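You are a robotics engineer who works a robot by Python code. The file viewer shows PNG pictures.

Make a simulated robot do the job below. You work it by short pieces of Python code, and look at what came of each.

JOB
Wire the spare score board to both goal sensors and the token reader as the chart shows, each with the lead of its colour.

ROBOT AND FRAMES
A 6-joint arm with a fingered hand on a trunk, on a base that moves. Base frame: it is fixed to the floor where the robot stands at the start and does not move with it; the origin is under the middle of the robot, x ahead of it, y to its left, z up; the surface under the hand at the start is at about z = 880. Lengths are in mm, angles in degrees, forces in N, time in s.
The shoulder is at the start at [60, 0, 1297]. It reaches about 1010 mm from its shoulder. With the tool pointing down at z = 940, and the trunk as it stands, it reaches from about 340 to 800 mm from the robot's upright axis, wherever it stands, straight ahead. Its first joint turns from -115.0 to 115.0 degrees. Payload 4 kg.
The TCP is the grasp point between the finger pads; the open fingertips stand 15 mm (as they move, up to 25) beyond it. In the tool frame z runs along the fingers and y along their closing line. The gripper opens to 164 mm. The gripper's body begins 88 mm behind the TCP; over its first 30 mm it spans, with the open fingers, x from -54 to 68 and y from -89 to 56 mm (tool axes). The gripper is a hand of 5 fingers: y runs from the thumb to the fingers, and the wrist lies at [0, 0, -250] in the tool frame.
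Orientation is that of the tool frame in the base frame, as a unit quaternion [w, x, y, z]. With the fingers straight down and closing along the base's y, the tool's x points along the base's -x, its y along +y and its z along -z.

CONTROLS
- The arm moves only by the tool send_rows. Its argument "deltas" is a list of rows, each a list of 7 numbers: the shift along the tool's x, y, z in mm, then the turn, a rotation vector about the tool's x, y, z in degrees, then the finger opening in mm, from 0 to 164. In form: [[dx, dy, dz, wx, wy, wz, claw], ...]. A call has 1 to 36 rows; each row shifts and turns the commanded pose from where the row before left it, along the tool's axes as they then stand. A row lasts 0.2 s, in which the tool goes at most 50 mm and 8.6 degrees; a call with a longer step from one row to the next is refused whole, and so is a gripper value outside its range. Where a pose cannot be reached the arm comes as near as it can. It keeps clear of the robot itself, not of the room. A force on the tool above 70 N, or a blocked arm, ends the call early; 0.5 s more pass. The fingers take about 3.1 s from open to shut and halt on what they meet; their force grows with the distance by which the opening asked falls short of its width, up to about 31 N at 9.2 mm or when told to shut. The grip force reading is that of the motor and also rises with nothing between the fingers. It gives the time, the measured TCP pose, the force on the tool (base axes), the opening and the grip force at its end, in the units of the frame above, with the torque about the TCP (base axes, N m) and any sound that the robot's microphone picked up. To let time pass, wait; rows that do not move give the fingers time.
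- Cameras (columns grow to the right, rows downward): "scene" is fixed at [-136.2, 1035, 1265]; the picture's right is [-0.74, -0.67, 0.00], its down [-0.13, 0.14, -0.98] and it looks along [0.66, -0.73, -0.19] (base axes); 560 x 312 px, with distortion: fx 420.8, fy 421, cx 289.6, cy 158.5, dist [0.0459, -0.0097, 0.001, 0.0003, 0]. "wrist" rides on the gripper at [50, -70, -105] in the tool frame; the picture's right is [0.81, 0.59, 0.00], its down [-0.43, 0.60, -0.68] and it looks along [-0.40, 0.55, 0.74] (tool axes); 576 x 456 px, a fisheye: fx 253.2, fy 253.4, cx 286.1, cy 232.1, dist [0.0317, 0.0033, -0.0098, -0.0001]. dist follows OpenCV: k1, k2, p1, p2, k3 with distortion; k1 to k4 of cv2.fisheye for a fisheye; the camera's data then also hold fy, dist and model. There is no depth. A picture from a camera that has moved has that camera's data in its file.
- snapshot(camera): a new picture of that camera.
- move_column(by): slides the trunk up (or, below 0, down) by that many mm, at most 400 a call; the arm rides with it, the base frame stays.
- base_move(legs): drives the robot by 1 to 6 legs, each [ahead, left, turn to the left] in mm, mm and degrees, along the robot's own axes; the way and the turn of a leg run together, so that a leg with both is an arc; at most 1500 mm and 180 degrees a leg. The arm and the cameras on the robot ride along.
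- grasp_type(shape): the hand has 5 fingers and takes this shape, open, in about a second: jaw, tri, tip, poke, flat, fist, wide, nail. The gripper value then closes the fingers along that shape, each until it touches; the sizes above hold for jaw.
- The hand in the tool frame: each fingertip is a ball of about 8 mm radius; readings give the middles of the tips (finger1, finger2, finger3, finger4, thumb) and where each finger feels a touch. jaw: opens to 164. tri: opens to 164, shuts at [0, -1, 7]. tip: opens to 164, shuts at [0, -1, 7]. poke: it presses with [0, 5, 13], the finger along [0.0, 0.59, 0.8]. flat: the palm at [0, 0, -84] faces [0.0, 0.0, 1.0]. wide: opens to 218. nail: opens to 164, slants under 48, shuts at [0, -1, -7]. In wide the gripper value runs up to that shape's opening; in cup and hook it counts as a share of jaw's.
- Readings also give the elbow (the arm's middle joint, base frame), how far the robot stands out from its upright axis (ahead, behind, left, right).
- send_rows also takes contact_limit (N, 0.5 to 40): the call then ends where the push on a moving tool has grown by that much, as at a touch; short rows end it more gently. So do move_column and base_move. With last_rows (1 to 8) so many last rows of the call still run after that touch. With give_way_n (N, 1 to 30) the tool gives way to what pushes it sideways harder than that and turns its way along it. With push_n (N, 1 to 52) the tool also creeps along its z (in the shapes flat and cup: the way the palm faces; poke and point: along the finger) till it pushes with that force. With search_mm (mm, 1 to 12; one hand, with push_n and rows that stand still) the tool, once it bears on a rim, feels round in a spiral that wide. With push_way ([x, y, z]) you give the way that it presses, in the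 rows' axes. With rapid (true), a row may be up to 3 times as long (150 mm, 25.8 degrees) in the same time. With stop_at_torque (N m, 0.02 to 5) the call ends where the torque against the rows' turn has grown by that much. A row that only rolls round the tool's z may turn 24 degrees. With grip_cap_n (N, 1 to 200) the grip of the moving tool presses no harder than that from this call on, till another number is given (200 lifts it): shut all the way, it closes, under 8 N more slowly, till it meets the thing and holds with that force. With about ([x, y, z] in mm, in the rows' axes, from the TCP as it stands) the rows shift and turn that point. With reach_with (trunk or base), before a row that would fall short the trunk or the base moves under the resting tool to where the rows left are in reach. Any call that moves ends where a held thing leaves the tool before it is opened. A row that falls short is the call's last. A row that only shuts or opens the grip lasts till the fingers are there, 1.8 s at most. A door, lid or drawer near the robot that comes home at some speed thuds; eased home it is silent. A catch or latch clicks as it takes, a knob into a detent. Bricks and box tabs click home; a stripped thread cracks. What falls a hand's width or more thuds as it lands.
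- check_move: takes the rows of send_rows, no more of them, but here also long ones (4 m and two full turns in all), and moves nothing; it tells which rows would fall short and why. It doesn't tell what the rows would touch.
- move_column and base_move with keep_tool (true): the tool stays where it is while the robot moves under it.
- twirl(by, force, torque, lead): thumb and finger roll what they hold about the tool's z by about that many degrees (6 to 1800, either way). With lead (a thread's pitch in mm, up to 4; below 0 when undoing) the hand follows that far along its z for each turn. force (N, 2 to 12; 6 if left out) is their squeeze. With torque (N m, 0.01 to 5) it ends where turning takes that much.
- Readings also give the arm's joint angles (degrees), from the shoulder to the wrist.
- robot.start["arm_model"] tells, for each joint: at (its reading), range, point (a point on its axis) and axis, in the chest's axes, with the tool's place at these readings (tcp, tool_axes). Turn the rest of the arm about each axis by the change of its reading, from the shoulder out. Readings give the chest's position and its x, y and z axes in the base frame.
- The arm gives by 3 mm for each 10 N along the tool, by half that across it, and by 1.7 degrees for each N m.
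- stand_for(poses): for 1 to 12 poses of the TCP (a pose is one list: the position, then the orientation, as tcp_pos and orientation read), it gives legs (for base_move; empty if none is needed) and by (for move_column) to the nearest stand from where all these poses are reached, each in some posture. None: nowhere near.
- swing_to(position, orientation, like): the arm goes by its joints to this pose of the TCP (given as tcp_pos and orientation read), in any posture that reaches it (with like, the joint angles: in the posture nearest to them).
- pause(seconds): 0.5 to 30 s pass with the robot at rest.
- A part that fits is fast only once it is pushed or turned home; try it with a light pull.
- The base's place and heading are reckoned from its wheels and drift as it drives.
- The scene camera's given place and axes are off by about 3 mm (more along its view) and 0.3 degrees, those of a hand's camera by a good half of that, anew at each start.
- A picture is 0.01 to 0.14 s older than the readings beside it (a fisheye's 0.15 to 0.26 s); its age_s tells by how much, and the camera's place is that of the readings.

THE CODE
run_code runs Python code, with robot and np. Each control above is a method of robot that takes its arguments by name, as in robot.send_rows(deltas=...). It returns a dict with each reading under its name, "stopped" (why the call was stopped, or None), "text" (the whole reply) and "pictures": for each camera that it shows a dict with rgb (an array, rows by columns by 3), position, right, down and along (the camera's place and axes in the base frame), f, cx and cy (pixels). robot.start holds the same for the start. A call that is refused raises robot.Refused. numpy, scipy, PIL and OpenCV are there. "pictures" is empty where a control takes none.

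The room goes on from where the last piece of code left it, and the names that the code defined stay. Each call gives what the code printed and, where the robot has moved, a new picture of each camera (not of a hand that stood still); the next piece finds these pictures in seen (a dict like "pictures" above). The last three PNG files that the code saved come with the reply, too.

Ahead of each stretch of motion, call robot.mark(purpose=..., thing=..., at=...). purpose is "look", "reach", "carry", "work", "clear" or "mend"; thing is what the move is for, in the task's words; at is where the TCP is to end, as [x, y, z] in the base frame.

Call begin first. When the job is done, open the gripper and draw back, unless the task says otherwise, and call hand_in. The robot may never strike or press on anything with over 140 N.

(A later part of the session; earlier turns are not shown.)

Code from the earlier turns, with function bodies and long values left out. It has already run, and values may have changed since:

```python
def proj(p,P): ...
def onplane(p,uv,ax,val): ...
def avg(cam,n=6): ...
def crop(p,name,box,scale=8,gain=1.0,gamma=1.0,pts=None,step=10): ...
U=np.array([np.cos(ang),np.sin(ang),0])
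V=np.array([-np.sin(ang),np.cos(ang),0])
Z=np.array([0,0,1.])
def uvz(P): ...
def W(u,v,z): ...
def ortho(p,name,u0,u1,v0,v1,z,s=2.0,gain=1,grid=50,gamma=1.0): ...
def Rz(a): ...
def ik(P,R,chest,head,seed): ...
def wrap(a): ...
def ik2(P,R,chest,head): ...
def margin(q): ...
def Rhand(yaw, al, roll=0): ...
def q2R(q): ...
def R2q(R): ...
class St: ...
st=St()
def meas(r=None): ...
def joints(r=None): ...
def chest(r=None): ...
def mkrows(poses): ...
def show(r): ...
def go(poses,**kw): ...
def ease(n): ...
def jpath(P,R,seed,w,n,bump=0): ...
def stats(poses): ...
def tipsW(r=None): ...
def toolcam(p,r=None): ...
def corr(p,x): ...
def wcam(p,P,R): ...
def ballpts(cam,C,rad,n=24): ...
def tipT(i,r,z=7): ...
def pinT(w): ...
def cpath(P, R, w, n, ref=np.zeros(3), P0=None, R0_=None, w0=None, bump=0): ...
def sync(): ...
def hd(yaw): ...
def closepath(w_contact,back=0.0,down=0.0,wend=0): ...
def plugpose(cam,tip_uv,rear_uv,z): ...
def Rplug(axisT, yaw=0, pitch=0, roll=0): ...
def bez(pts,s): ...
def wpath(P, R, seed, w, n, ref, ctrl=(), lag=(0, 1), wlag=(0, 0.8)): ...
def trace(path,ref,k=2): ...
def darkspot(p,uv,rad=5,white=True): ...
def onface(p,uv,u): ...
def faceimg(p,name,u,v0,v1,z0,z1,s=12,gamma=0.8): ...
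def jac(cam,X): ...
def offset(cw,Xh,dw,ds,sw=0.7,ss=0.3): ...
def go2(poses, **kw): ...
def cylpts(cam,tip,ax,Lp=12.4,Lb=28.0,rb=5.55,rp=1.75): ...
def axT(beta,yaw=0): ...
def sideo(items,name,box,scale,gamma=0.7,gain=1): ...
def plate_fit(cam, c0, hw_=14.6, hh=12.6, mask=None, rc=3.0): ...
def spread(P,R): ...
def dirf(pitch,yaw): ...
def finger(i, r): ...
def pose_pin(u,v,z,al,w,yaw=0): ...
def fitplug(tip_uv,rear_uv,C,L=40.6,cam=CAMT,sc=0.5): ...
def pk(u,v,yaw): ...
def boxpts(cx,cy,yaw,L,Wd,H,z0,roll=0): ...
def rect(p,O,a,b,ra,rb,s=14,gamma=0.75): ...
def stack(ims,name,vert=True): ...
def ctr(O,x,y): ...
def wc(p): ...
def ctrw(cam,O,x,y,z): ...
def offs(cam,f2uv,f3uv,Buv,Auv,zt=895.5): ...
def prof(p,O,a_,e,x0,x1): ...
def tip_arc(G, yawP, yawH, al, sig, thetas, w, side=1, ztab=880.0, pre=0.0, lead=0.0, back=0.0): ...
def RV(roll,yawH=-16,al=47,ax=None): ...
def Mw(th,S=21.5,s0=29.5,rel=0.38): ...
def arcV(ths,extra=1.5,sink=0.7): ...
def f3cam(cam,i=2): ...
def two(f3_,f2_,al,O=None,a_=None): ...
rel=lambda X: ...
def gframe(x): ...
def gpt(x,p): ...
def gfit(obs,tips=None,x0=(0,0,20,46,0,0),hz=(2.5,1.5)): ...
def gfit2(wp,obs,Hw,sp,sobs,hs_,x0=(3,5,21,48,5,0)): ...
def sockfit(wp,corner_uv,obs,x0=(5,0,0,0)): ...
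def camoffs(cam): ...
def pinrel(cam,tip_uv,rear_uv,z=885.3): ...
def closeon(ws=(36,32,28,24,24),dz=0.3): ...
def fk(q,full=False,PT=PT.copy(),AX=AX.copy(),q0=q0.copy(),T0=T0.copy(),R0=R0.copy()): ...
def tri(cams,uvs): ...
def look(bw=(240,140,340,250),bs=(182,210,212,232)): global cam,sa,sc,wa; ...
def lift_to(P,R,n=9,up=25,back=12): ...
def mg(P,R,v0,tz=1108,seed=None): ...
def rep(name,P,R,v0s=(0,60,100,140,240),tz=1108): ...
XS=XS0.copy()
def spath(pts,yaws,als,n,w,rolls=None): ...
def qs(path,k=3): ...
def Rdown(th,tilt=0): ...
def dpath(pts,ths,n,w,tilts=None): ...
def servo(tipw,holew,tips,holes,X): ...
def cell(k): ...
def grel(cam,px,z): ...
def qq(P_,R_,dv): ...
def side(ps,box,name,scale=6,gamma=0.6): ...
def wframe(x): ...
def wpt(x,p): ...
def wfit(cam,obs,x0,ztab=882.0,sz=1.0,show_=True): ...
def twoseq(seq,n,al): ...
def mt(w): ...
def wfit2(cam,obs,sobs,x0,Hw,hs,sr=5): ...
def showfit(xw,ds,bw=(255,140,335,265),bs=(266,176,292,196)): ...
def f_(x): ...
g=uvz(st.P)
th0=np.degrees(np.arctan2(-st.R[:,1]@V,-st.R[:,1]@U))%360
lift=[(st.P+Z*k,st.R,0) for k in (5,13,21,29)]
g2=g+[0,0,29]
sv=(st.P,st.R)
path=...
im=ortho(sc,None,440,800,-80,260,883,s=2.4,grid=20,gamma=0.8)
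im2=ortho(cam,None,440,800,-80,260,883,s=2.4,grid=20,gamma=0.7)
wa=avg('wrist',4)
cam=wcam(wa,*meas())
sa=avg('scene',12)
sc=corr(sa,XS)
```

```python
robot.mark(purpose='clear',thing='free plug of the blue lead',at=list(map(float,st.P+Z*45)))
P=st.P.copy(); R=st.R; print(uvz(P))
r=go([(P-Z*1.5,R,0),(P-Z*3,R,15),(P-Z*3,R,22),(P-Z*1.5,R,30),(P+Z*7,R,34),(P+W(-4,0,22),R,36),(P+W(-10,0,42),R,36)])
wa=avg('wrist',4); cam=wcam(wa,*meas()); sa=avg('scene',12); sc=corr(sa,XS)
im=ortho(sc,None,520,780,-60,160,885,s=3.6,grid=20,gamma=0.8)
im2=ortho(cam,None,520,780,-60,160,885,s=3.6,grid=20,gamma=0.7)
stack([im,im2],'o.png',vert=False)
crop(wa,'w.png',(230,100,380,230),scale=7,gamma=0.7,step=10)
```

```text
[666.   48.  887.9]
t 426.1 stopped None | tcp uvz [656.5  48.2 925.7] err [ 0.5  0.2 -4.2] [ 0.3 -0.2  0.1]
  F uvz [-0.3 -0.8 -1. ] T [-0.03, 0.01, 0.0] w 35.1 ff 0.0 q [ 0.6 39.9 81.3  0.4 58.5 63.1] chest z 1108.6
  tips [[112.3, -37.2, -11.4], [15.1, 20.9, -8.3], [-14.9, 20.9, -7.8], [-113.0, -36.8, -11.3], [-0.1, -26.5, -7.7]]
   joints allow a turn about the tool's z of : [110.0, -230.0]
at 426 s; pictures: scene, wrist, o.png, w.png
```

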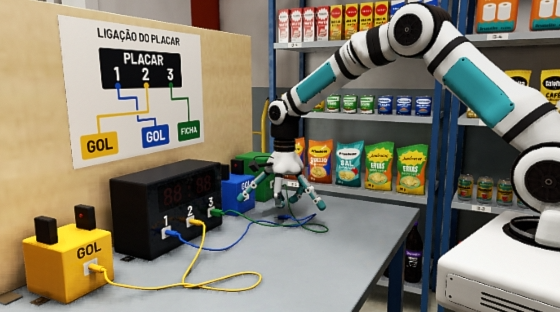

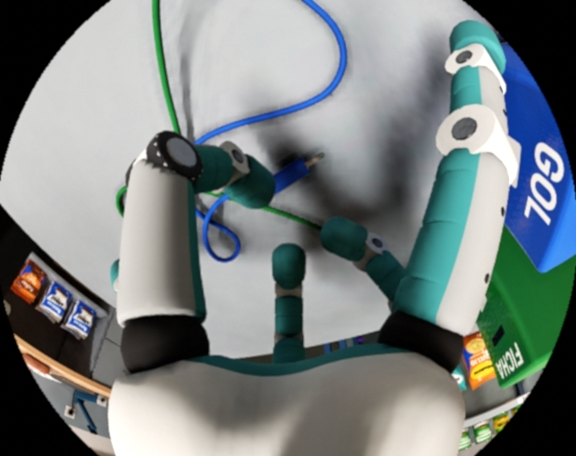

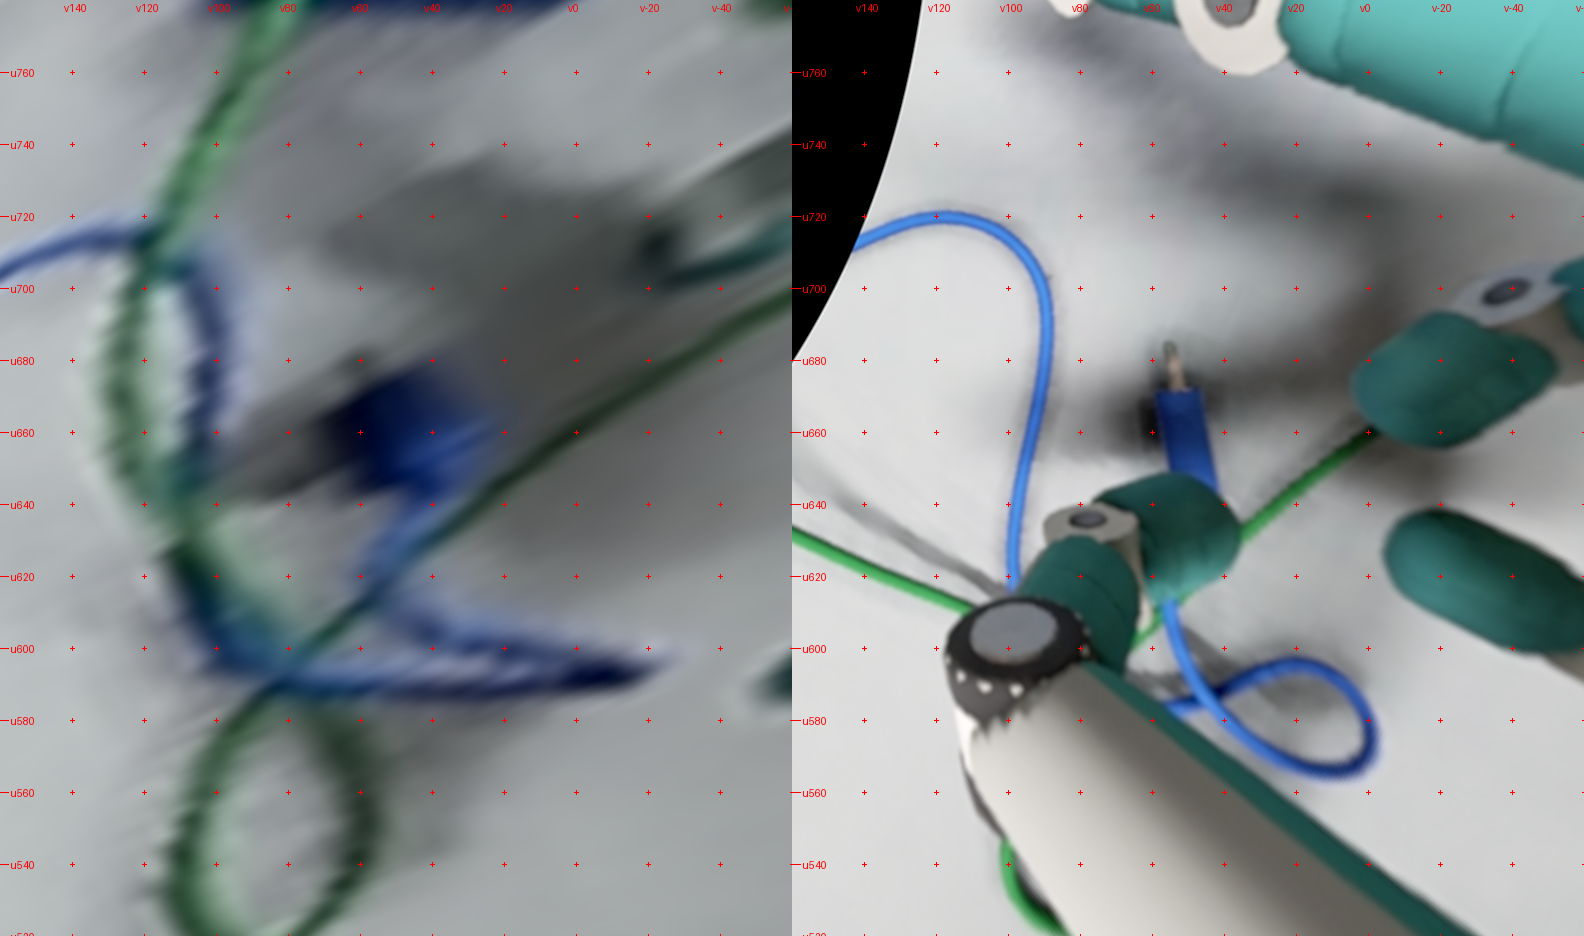

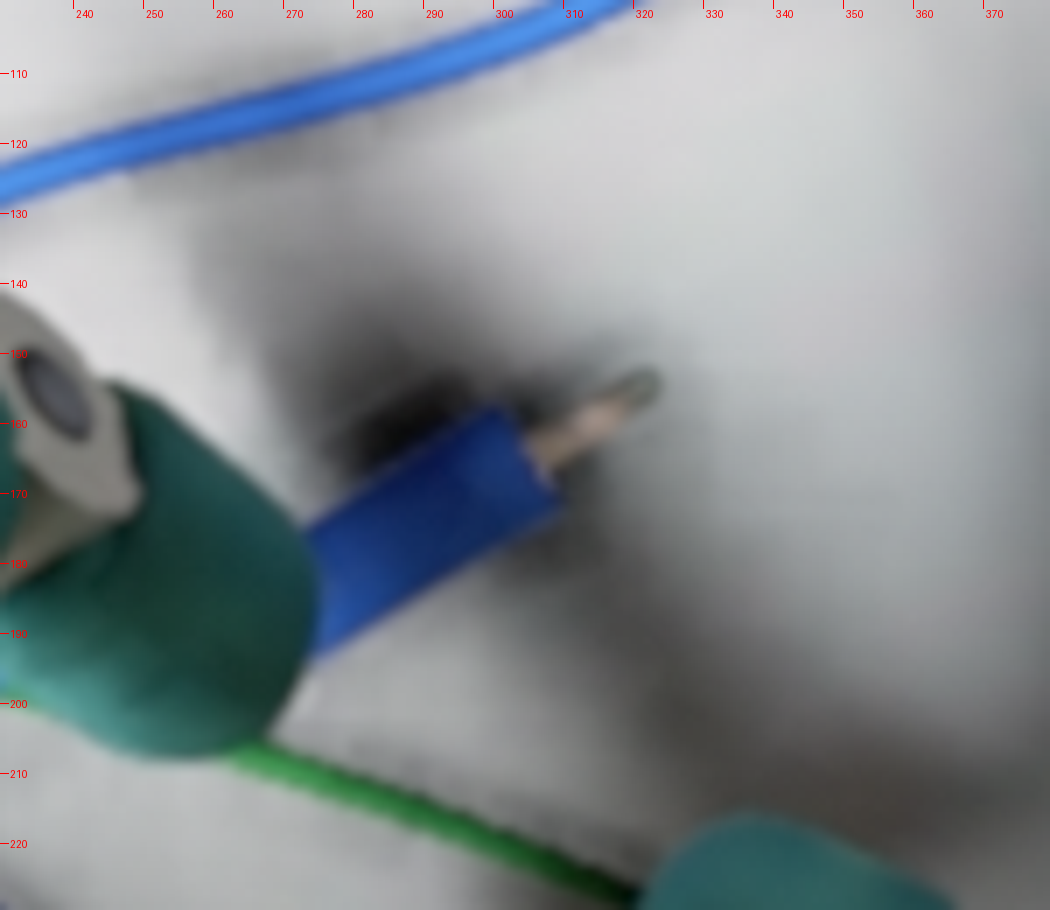

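```python
tip,fr,yaw=plugpose(cam,(323,153.5),(305.5,164.7),885.3)
a_=hd(10.5); rearB=tip-a_*40.6; print(uvz(rearB))
crop(sa,'s.png',(266,204,300,228),scale=30,gamma=0.6,step=2,pts=proj(sc,np.array([tip,rearB])))
g=uvz(rearB+a_*3)
P,R,_=pose_pin(g[0],g[1],908,46.5,42,9)
c,h=chest()
for yw in (9,0):
  for al in (46.5,):
    q,e=ik(*pose_pin(g[0],g[1],890,al,42,yw)[:2],c,h,np.array([7,30,115,116,18,46.])); print(yw,al,q.round(0),round(margin(q)),round(e,2))
w_save=st.w; st.w=164
path=wpath(P,R,np.array([7,30,115,116,18,46.]),42,24,pinT(42),ctrl=[W(630,35,1000),W(615,45,995)],wlag=(0,0.62))
st.w=w_save
stats(path); trace(path,pinT(42),2); qs(path,4)
```

```text
tip [684.9  55.8 885.3] rear [671.7  53.1 885.3] yaw 11.5 len 13.4
[644.96634697  48.40363657 885.3       ]
9 46.5 [  9.  29. 115.  96.  23.  58.] 32 0.0
0 46.5 [  6.  28. 117. 113.  16.  50.] 30 0.0
q [ 0. 40. 81. -0. 59. 64.] -> [  9.  27. 115.  91.  23.  63.] margin 32 0.0
least margin 22
n 24 max step 10.2 6.2
[658.  25. 927.] dip 88.0 yaw 47.0 roll 1.0 f1 [761. 101. 949.] f4 [537.  68. 944.] 160
[654.  27. 939.] dip 84.0 yaw 45.0 roll 5.0 f1 [760.  94. 970.] f4 [535.  78. 952.] 149
[646.  30. 955.] dip 76.0 yaw 42.0 roll 10.0 f1 [ 757.   78. 1001.] f4 [535.  95. 963.] 131
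[639.  33. 968.] dip 69.0 yaw 37.0 roll 14.0 f1 [ 751.   58. 1028.] f4 [538. 114. 975.] 109
[634.  36. 976.] dip 62.0 yaw 33.0 roll 15.0 f1 [ 743.   36. 1045.] f4 [547. 132. 985.] 87
[630.  39. 977.] dip 56.0 yaw 29.0 roll 15.0 f1 [ 733.   14. 1052.] f4 [560. 147. 992.] 66
[629.  42. 972.] dip 52.0 yaw 24.0 roll 13.0 f1 [ 723.   -6. 1047.] f4 [576. 158. 995.] 44
[631.  44. 962.] dip 48.0 yaw 20.0 roll 10.0 f1 [ 713.  -25. 1034.] f4 [597. 165. 993.] 42
[635.  46. 945.] dip 47.0 yaw 15.0 roll 6.0 f1 [ 705.  -40. 1011.] f4 [620. 168. 986.] 42
[641.  48. 926.] dip 46.0 yaw 12.0 roll 3.0 f1 [700. -51. 986.] f4 [642. 168. 975.] 42
[646.  49. 913.] dip 46.0 yaw 10.0 roll 1.0 f1 [697. -56. 969.] f4 [656. 166. 966.] 42
[648.  49. 908.] dip 46.0 yaw 9.0 roll 0.0 f1 [697. -58. 963.] f4 [661. 166. 963.] 42
[ 3. 36. 85.  7. 56. 64.] 25 0.0
[ 8. 28. 96. 25. 49. 64.] 32 0.0
[ 11.  22. 106.  45.  41.  63.] 40 0.0
[ 12.  21. 113.  65.  33.  63.] 34 0.0
[ 10.  25. 115.  84.  25.  63.] 32 0.0
[  9.  27. 115.  91.  23.  63.] 32 0.0
least 22
at 426 s; pictures: s.png
```

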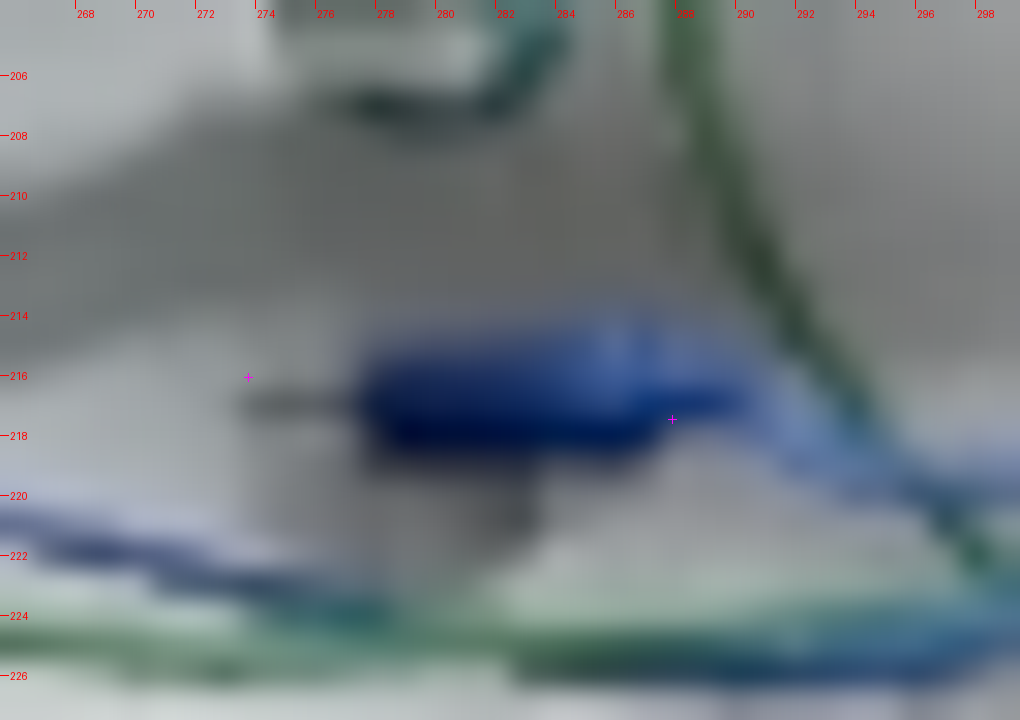

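```python
robot.mark(purpose='reach',thing='free plug of the blue lead',at=list(map(float,pose_pin(651,49,890,46.5,39,10)[0])))
r=robot.grasp_type(shape='tri'); st.r=r; st.w=164.
r=go(path,grip_cap_n=200)
wa=avg('wrist',6); cam=wcam(wa,*meas()); sa=avg('scene',12); sc=corr(sa,XS)
print([uvz(t).round(1) for t in tipsW()])
crop(wa,'w.png',(240,150,380,340),scale=6,gamma=0.6,step=10)
crop(sa,'s.png',(262,196,322,236),scale=18,gamma=0.6,step=5)
```

```text
t 432.1 stopped None | tcp uvz [661.7  49.6 924.6] err [ 1.7 -1.2 -4.6] [ 0.4 -0.3  0.4]
  F uvz [-0.1 -0.2  0.3] T [0.01, -0.01, -0.01] w 41.1 ff 0.1 q [  9.3  27.9 114.4  91.5  23.5  62.1] chest z 1107.8
  tips [[113.4, -36.1, -11.2], [17.1, 22.6, 6.5], [-16.6, 23.0, 7.0], [-112.6, -36.0, -11.3], [-0.2, -28.8, 6.8]]
   joints allow a turn about the tool's z of : [110.0, -230.0]
[array([698.1, -59.4, 957.2]), array([652.9,  30.9, 904.2]), array([647.4,  64.2, 903.7]), array([661.2, 163.5, 958.2]), array([686.8,  53.9, 939.7])]
at 432 s; pictures: scene, wrist, w.png, s.png
```

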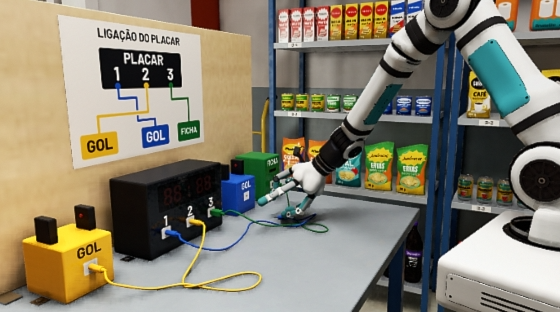

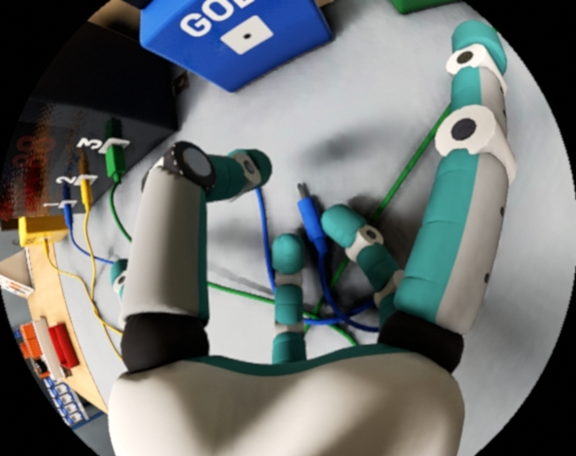

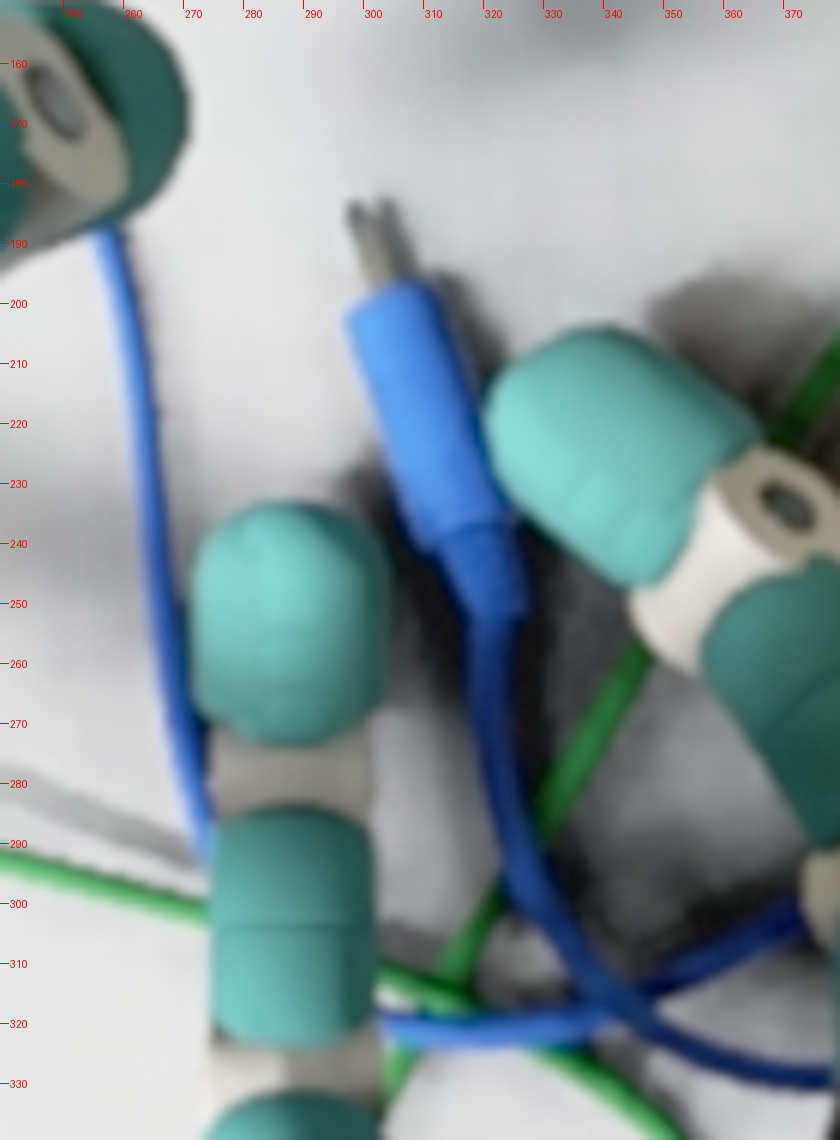

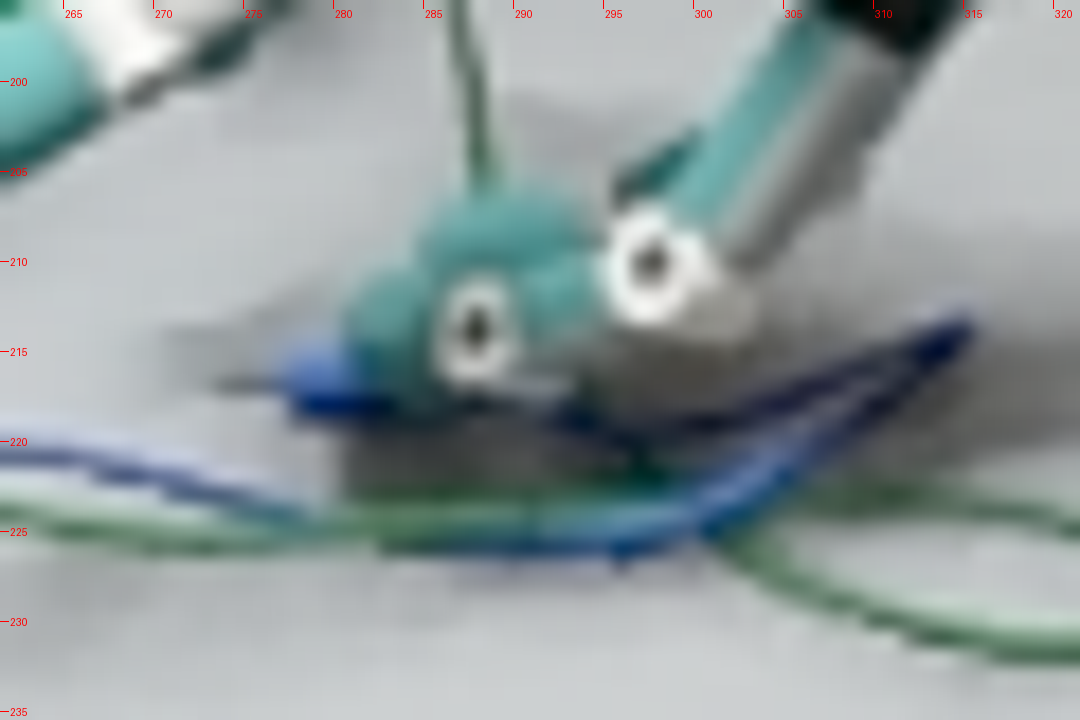

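```python
for z in (882,883.5,885.3,887): print(z,uvz(onplane(cam,[(299.7,183.3)],2,z)[0]).round(1),uvz(onplane(cam,[(304.8,200.5)],2,z+1.5)[0]).round(1))
for z in (885.3,887,889,891): print(z,uvz(onplane(cam,[(316.8,238.5)],2,z)[0]).round(1))
T_,e=tri([cam,sc],[(299.7,183.3),(273.3,217)]); print(uvz(T_).round(1),e)
ah,lf,yaw=pinrel(cam,(299.7,183.3),(316.8,238.5))
print([uvz(x).round(0) for x in onplane(cam,[(347,258),(372,220),(327,292)],2,882)])
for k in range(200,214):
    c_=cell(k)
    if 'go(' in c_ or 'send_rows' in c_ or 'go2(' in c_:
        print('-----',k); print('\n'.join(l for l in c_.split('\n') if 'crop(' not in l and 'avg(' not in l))
```

```text
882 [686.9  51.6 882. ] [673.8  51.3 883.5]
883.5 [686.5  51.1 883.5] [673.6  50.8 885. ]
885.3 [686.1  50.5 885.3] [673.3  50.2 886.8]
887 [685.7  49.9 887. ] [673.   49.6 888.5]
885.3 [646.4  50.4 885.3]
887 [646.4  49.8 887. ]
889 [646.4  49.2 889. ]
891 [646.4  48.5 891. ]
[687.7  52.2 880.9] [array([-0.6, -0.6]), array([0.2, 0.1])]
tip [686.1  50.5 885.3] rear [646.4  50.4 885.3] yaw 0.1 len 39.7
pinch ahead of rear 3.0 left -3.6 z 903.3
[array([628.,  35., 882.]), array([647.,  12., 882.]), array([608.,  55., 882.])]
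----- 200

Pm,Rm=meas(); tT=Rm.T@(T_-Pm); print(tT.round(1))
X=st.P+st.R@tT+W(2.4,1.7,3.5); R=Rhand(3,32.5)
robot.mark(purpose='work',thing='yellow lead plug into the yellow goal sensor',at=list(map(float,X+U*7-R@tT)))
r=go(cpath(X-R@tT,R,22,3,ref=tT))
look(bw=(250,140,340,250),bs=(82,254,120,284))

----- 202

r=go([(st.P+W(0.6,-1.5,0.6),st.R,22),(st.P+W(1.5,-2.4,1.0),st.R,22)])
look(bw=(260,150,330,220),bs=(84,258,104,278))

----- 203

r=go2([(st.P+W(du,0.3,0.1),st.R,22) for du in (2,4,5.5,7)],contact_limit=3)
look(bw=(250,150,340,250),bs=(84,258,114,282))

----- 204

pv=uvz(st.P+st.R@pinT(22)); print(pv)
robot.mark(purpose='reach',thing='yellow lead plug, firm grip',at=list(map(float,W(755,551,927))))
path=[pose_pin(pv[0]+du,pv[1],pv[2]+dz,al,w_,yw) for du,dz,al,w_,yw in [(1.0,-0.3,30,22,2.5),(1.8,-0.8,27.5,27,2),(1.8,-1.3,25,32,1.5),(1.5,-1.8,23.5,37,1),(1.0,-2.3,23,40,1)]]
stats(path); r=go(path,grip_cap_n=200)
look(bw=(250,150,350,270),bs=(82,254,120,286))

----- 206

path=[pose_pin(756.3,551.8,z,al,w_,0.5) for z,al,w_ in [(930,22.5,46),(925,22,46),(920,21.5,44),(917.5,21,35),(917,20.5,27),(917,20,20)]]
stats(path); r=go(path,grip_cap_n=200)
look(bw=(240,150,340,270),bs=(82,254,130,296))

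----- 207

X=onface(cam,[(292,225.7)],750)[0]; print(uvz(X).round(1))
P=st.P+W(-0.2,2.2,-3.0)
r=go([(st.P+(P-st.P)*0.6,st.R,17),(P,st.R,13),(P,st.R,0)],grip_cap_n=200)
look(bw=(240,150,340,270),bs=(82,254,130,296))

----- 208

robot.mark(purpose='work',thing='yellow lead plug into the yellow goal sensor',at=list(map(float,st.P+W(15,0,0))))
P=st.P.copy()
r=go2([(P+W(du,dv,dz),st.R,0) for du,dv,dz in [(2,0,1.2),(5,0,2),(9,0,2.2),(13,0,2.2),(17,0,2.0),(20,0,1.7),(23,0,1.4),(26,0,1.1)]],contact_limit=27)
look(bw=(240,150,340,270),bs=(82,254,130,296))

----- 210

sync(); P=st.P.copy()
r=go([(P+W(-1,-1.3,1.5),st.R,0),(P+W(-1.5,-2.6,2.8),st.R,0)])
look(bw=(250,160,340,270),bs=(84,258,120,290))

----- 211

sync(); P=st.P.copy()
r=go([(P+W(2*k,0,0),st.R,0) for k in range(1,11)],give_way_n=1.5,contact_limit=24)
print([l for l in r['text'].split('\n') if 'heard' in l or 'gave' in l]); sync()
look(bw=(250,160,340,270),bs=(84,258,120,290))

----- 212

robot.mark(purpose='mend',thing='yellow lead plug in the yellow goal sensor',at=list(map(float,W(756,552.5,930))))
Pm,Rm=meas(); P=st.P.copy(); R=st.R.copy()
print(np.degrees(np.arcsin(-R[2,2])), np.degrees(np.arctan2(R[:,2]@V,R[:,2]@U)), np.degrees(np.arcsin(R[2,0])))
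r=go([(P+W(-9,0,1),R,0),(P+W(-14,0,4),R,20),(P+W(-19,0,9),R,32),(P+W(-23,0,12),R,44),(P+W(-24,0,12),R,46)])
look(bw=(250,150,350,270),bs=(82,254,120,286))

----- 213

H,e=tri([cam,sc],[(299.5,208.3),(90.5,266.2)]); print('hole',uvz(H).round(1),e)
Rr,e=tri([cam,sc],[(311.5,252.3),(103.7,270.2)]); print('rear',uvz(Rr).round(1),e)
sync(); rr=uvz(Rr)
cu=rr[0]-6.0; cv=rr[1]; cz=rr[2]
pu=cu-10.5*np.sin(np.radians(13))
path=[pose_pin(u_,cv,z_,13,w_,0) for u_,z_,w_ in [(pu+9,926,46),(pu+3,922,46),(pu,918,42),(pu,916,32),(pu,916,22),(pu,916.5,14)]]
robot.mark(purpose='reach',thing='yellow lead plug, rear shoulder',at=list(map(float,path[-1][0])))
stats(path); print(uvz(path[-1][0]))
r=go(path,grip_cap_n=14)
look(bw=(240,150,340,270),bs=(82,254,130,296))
at 432 s; pictures: none, as the robot has not moved
```

```python
G=st.P+st.R@pinT(42)+U*2.4+V*2.9; R=Rhand(4,45.5)
path=cpath(G-Z*9.5-R@pinT(39),R,39,4,ref=pinT(39))
r=go(path)
wa=avg('wrist',6); cam=wcam(wa,*meas())
print([uvz(t).round(1) for t in tipsW()])
crop(wa,'w.png',(260,160,370,290),scale=8,gamma=0.6,step=10)
```

```text
t 433.5 stopped None | tcp uvz [662.2  52.5 914.4] err [ 0.9 -0.1 -4.7] [0.3 0.  0.1]
  F uvz [ 0.   0.  -0.5] T [-0.04, 0.01, -0.01] w 39.2 ff 0.1 q [  7.5  28.4 116.2 105.9  20.1  52.9] chest z 1107.8
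  tips [[113.4, -36.1, -11.2], [15.8, 21.7, 7.1], [-17.0, 22.1, 6.2], [-112.6, -36.0, -11.3], [0.2, -28.5, 6.7]]
   joints allow a turn about the tool's z of : [120.0, -220.0]
[array([688.2, -59.5, 947.2]), array([652.9,  36.1, 894. ]), array([649.6,  68.7, 894.6]), array([671.7, 165.9, 948.3]), array([687.1,  54. , 929.6])]
at 433 s; pictures: scene, wrist, w.png
```

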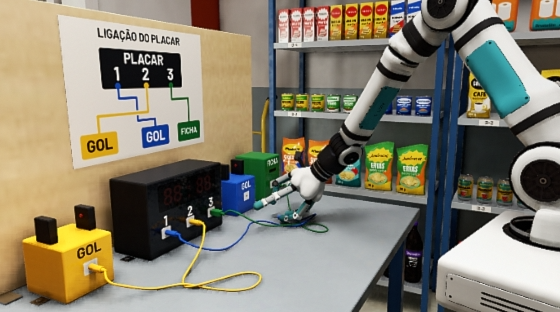

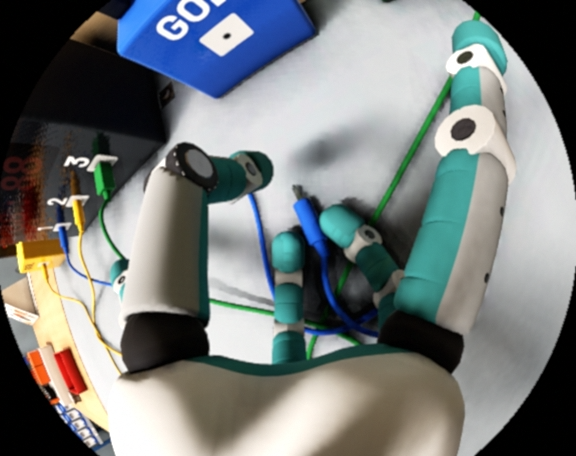

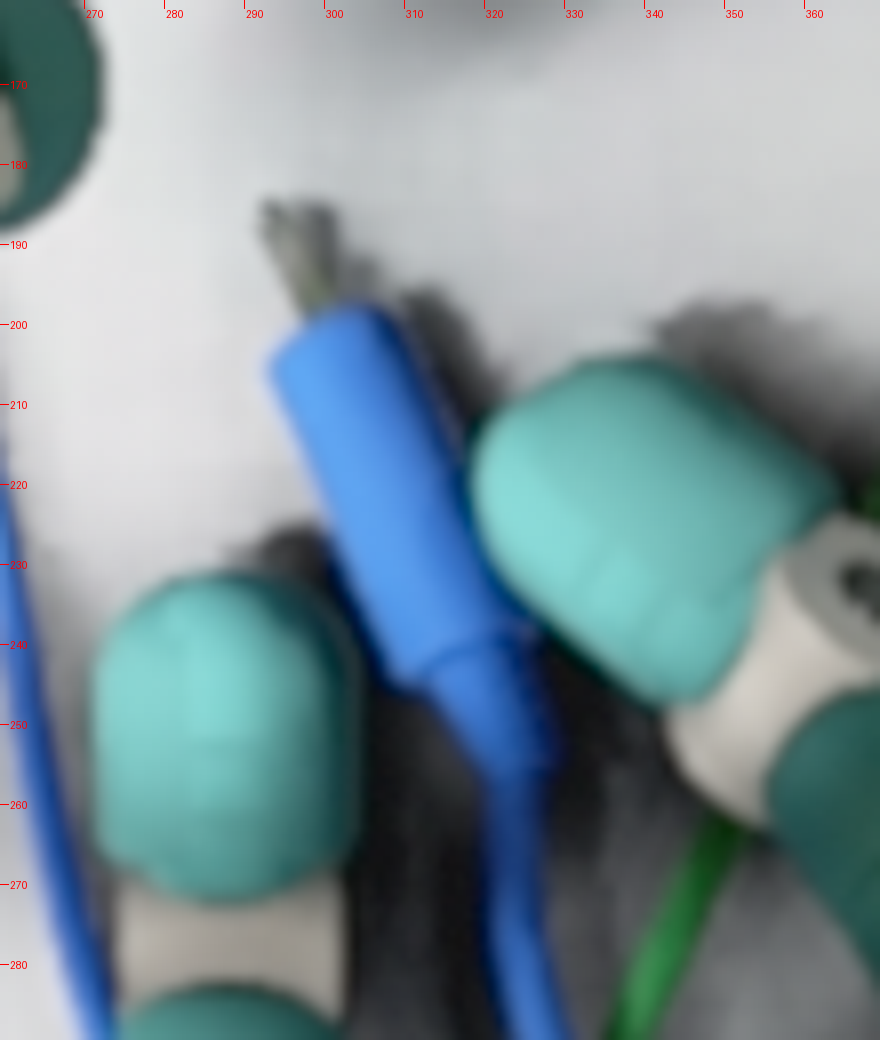

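```python
print(pinrel(cam,(294,185),(316.7,242),887))
r=go2([(st.P-Z*k-V*0.9*min(k/4,1)+U*0.4*min(k/4,1),st.R,39) for k in (2.2,4.2,6)],contact_limit=2.2)
print([uvz(t).round(1) for t in tipsW()])
p1=avg('wrist',3)
crop(p1,'w.png',(260,160,370,290),scale=8,gamma=0.6,step=10)
```

```text
tip [684.5  51.6 887. ] rear [645.   51.6 887. ] yaw -0.0 len 39.5
pinch ahead of rear 5.7 left -0.7 z 893.8
(np.float64(5.729581514622286), np.float64(-0.7240412786569599), np.float64(-0.0387840657046099))
t 434.9 stopped stopped in row 3: the force on the tool changed by as much as was asked; the commanded pose now lies on the row's line, as far along as the tool got | tcp uvz [663.1  51.5 909.7] err [ 1.4 -0.2 -3.4] [0.3 0.2 0.2]
  F uvz [-0.6 -0.2  1.3] T [-0.05, 0.05, -0.03] w 38.9 ff 0.2 q [  7.5  28.9 116.1 106.7  20.1  52. ] chest z 1107.8
  tips [[113.4, -36.1, -11.2], [15.7, 21.3, 5.8], [-17.0, 22.1, 6.2], [-112.6, -36.0, -11.3], [0.2, -28.5, 6.7]]
   joints allow a turn about the tool's z of : [120.0, -220.0]
   stopped in row 3 : the force on the tool changed by as much as was asked; the commanded pose now lies on the row's line, as far along as the tool got
[array([689.2, -60.4, 942.4]), array([653.1,  35.2, 890.6]), array([650.4,  67.8, 889.9]), array([672.6, 164.9, 943.6]), array([688.1,  53.1, 924.9])]
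at 435 s; pictures: scene, wrist, w.png
```

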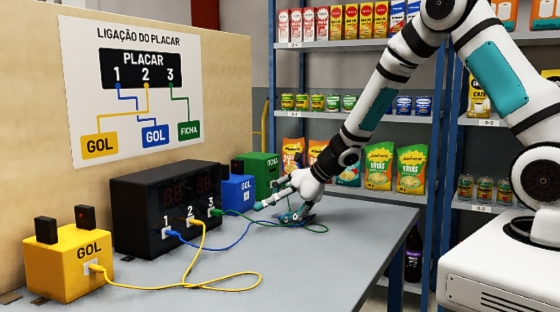

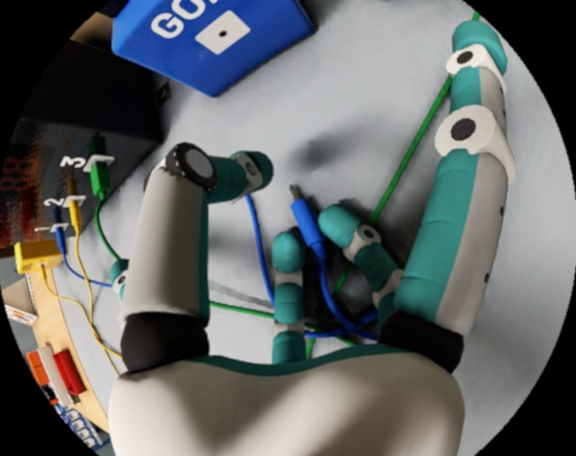

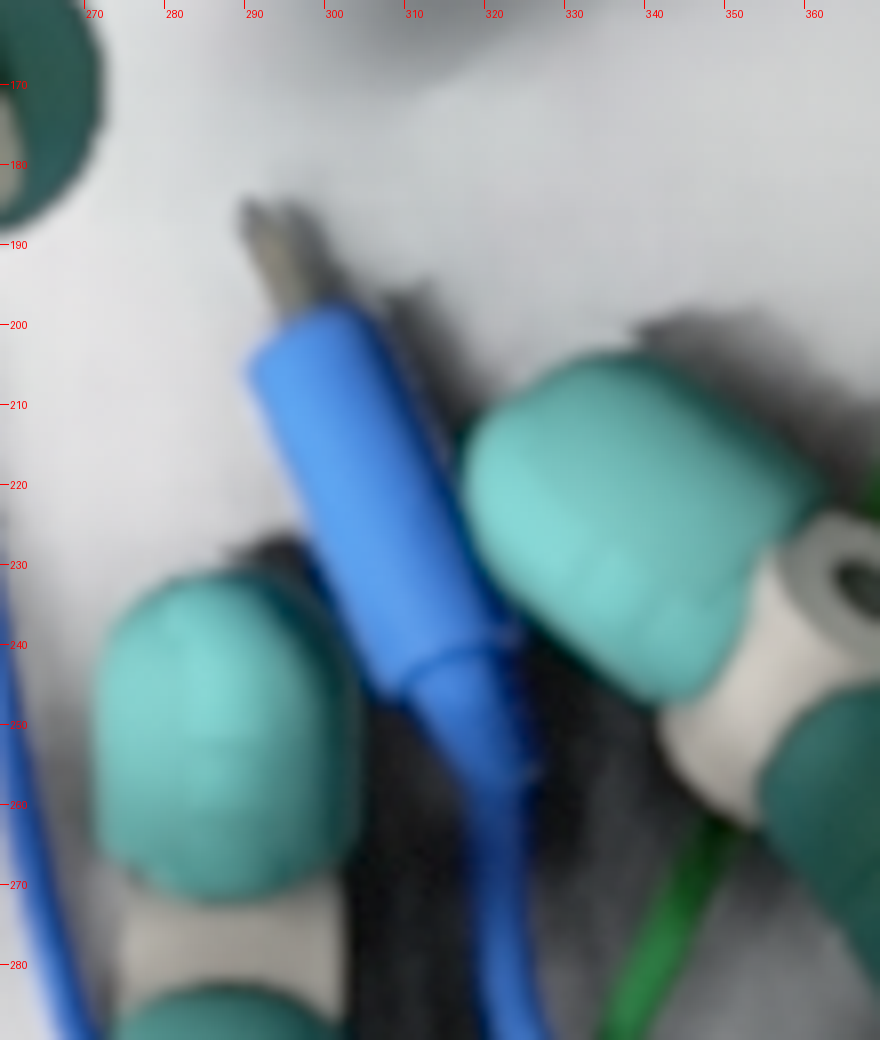

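```python
r=closeon(ws=(35,31,28,25,22,22),dz=0.0)
wa=avg('wrist',4); cam=wcam(wa,*meas())
print([uvz(t).round(1) for t in tipsW()])
side([p1,wa],(265,165,345,275),'w.png',8,0.6)
g=uvz(st.P+st.R@pinT(22)); print(g)
path=spath([g,g+[6,-0.5,16],(695,44,928),(728,40.5,934),(741.5,40,934.5)],[4,4,3,2,1.5],[45.5,45,41.5,38.5,37.5],11,22)
stats(path); trace(path,pinT(22),2); qs(path,3)
```

```text
t 436.6 stopped None | tcp uvz [658.8  51.5 906. ] err [ 2.   0.1 -3.6] [0.4 0.1 0.2]
  F uvz [-1.2 -1.1  0.7] T [0.02, 0.01, 0.0] w 28.7 ff 5.8 q [  7.9  29.  116.8 108.5  20.6  49.8] chest z 1107.8
  tips [[99.0, -32.3, -0.1], [11.5, 13.9, 5.1], [-11.8, 13.9, 4.9], [-100.1, -33.0, 0.6], [-0.3, -15.8, 4.2]]
   touch : [None, [6.1, 15.0, 5.2], [-5.6, 14.2, 5.4], None, None]
   joints allow a turn about the tool's z of : [120.0, -220.0]
[array([688.9, -45.7, 928.1]), array([653.3,  39.6, 892.5]), array([651.5,  62.9, 892.8]), array([675.4, 152.9, 929.4]), array([672.9,  52.8, 914.1])]
[650.71611169  50.95034315 893.8       ]
n 11 max step 12.9 1.2
[653.  51. 903.] dip 45.0 yaw 4.0 roll 0.0 f1 [686. -60. 952.] f4 [670. 165. 952.] 22
[670.  48. 920.] dip 44.0 yaw 4.0 roll 0.0 f1 [700. -63. 971.] f4 [686. 163. 971.] 22
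[695.  44. 928.] dip 42.0 yaw 3.0 roll -0.0 f1 [722. -68. 979.] f4 [710. 158. 979.] 22
[720.  41. 933.] dip 39.0 yaw 2.0 roll 0.0 f1 [744. -71. 985.] f4 [735. 155. 985.] 22
[739.  40. 934.] dip 38.0 yaw 2.0 roll 0.0 f1 [760. -73. 987.] f4 [754. 154. 987.] 22
[  7.  27. 116. 105.  20.  55.] 31 0.0
[  7.  29. 111. 107.  20.  54.] 36 0.0
[  5.  33. 106. 114.  20.  50.] 41 0.0
[  5.  34. 105. 116.  20.  49.] 42 0.0
least 30
at 439 s; pictures: scene, wrist, t.png, w.png
```

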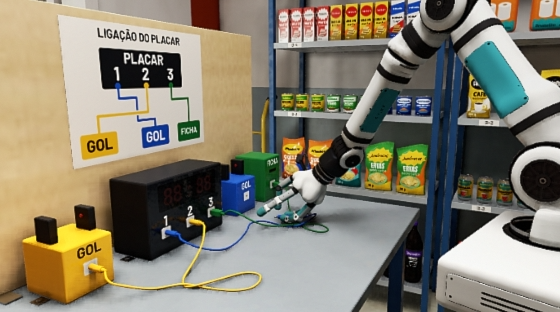

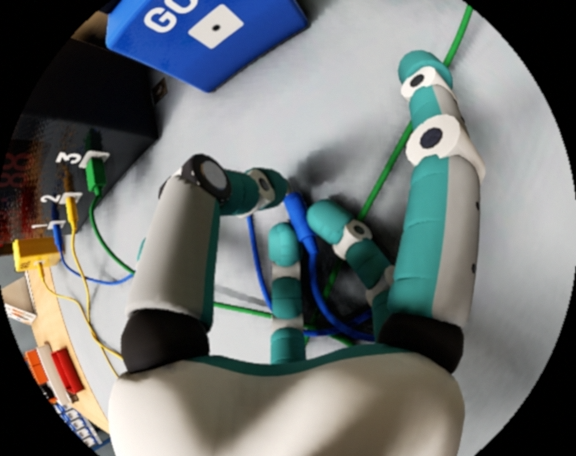

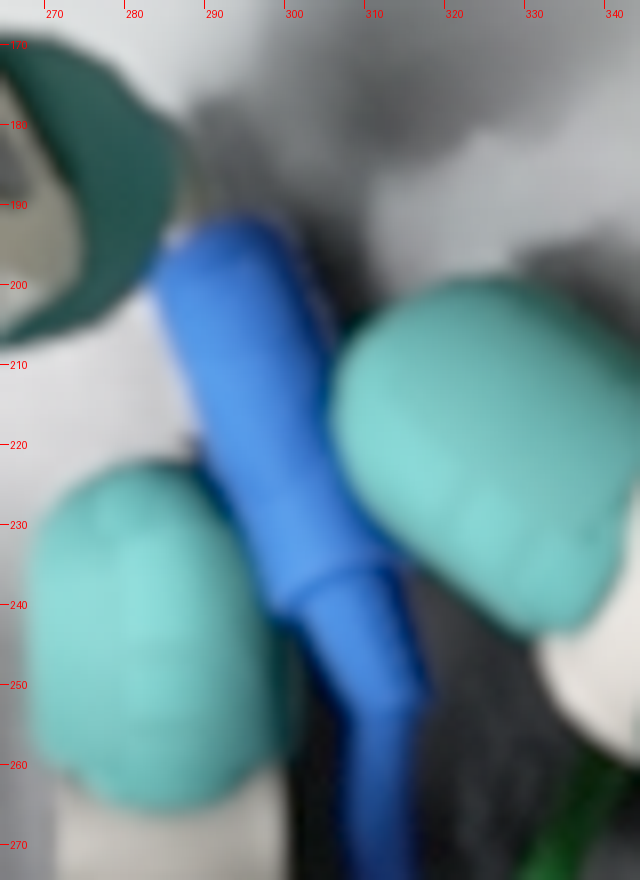

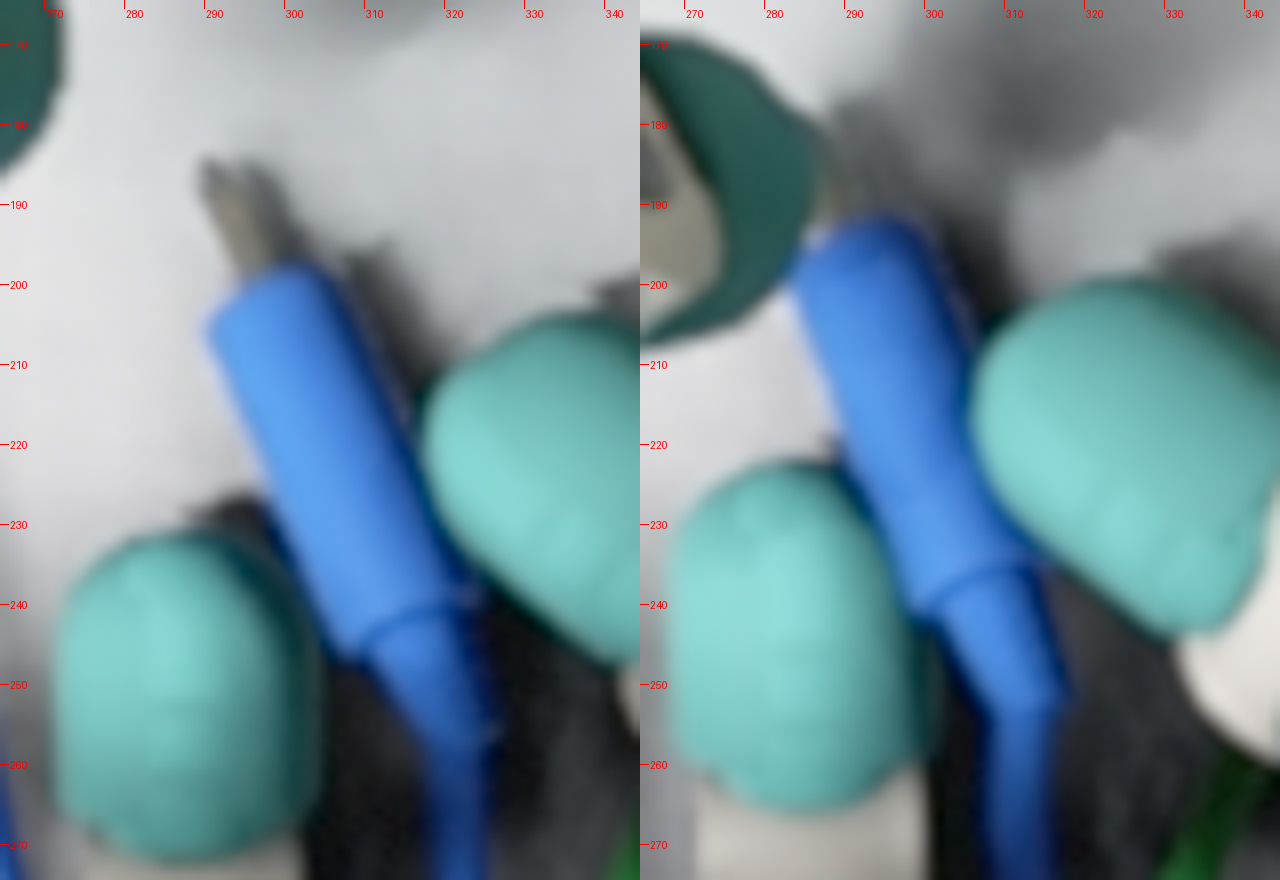

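```python
robot.mark(purpose='carry',thing='blue lead plug to the blue goal sensor',at=list(map(float,path[-1][0])))
r=go(path)
look(bw=(240,130,350,265),bs=(238,184,270,208))
```

```text
t 442.1 stopped None | tcp uvz [746.7  41.3 947.1] err [ 1.4  1.2 -3.9] [0.6 0.2 0.4]
  F uvz [-0.6 -0.2 -0.8] T [-0.01, 0.01, 0.01] w 28.3 ff 5.7 q [  5.4  34.  104.8 114.8  20.5  49.5] chest z 1107.8
  tips [[90.2, -30.6, 5.3], [11.5, 13.9, 5.1], [-11.8, 13.9, 4.9], [-89.1, -28.3, 5.1], [-0.3, -15.8, 4.2]]
   touch : [None, [6.4, 15.2, 5.3], [-6.1, 13.3, 5.5], None, None]
   joints allow a turn about the tool's z of : [120.0, -220.0]
[array([742.7,  29.8, 932.8]), array([741.8,  53.1, 933.2]), array([759.7,  41.9, 957.1])]
at 453 s; pictures: scene, wrist, w.png, s.png
```

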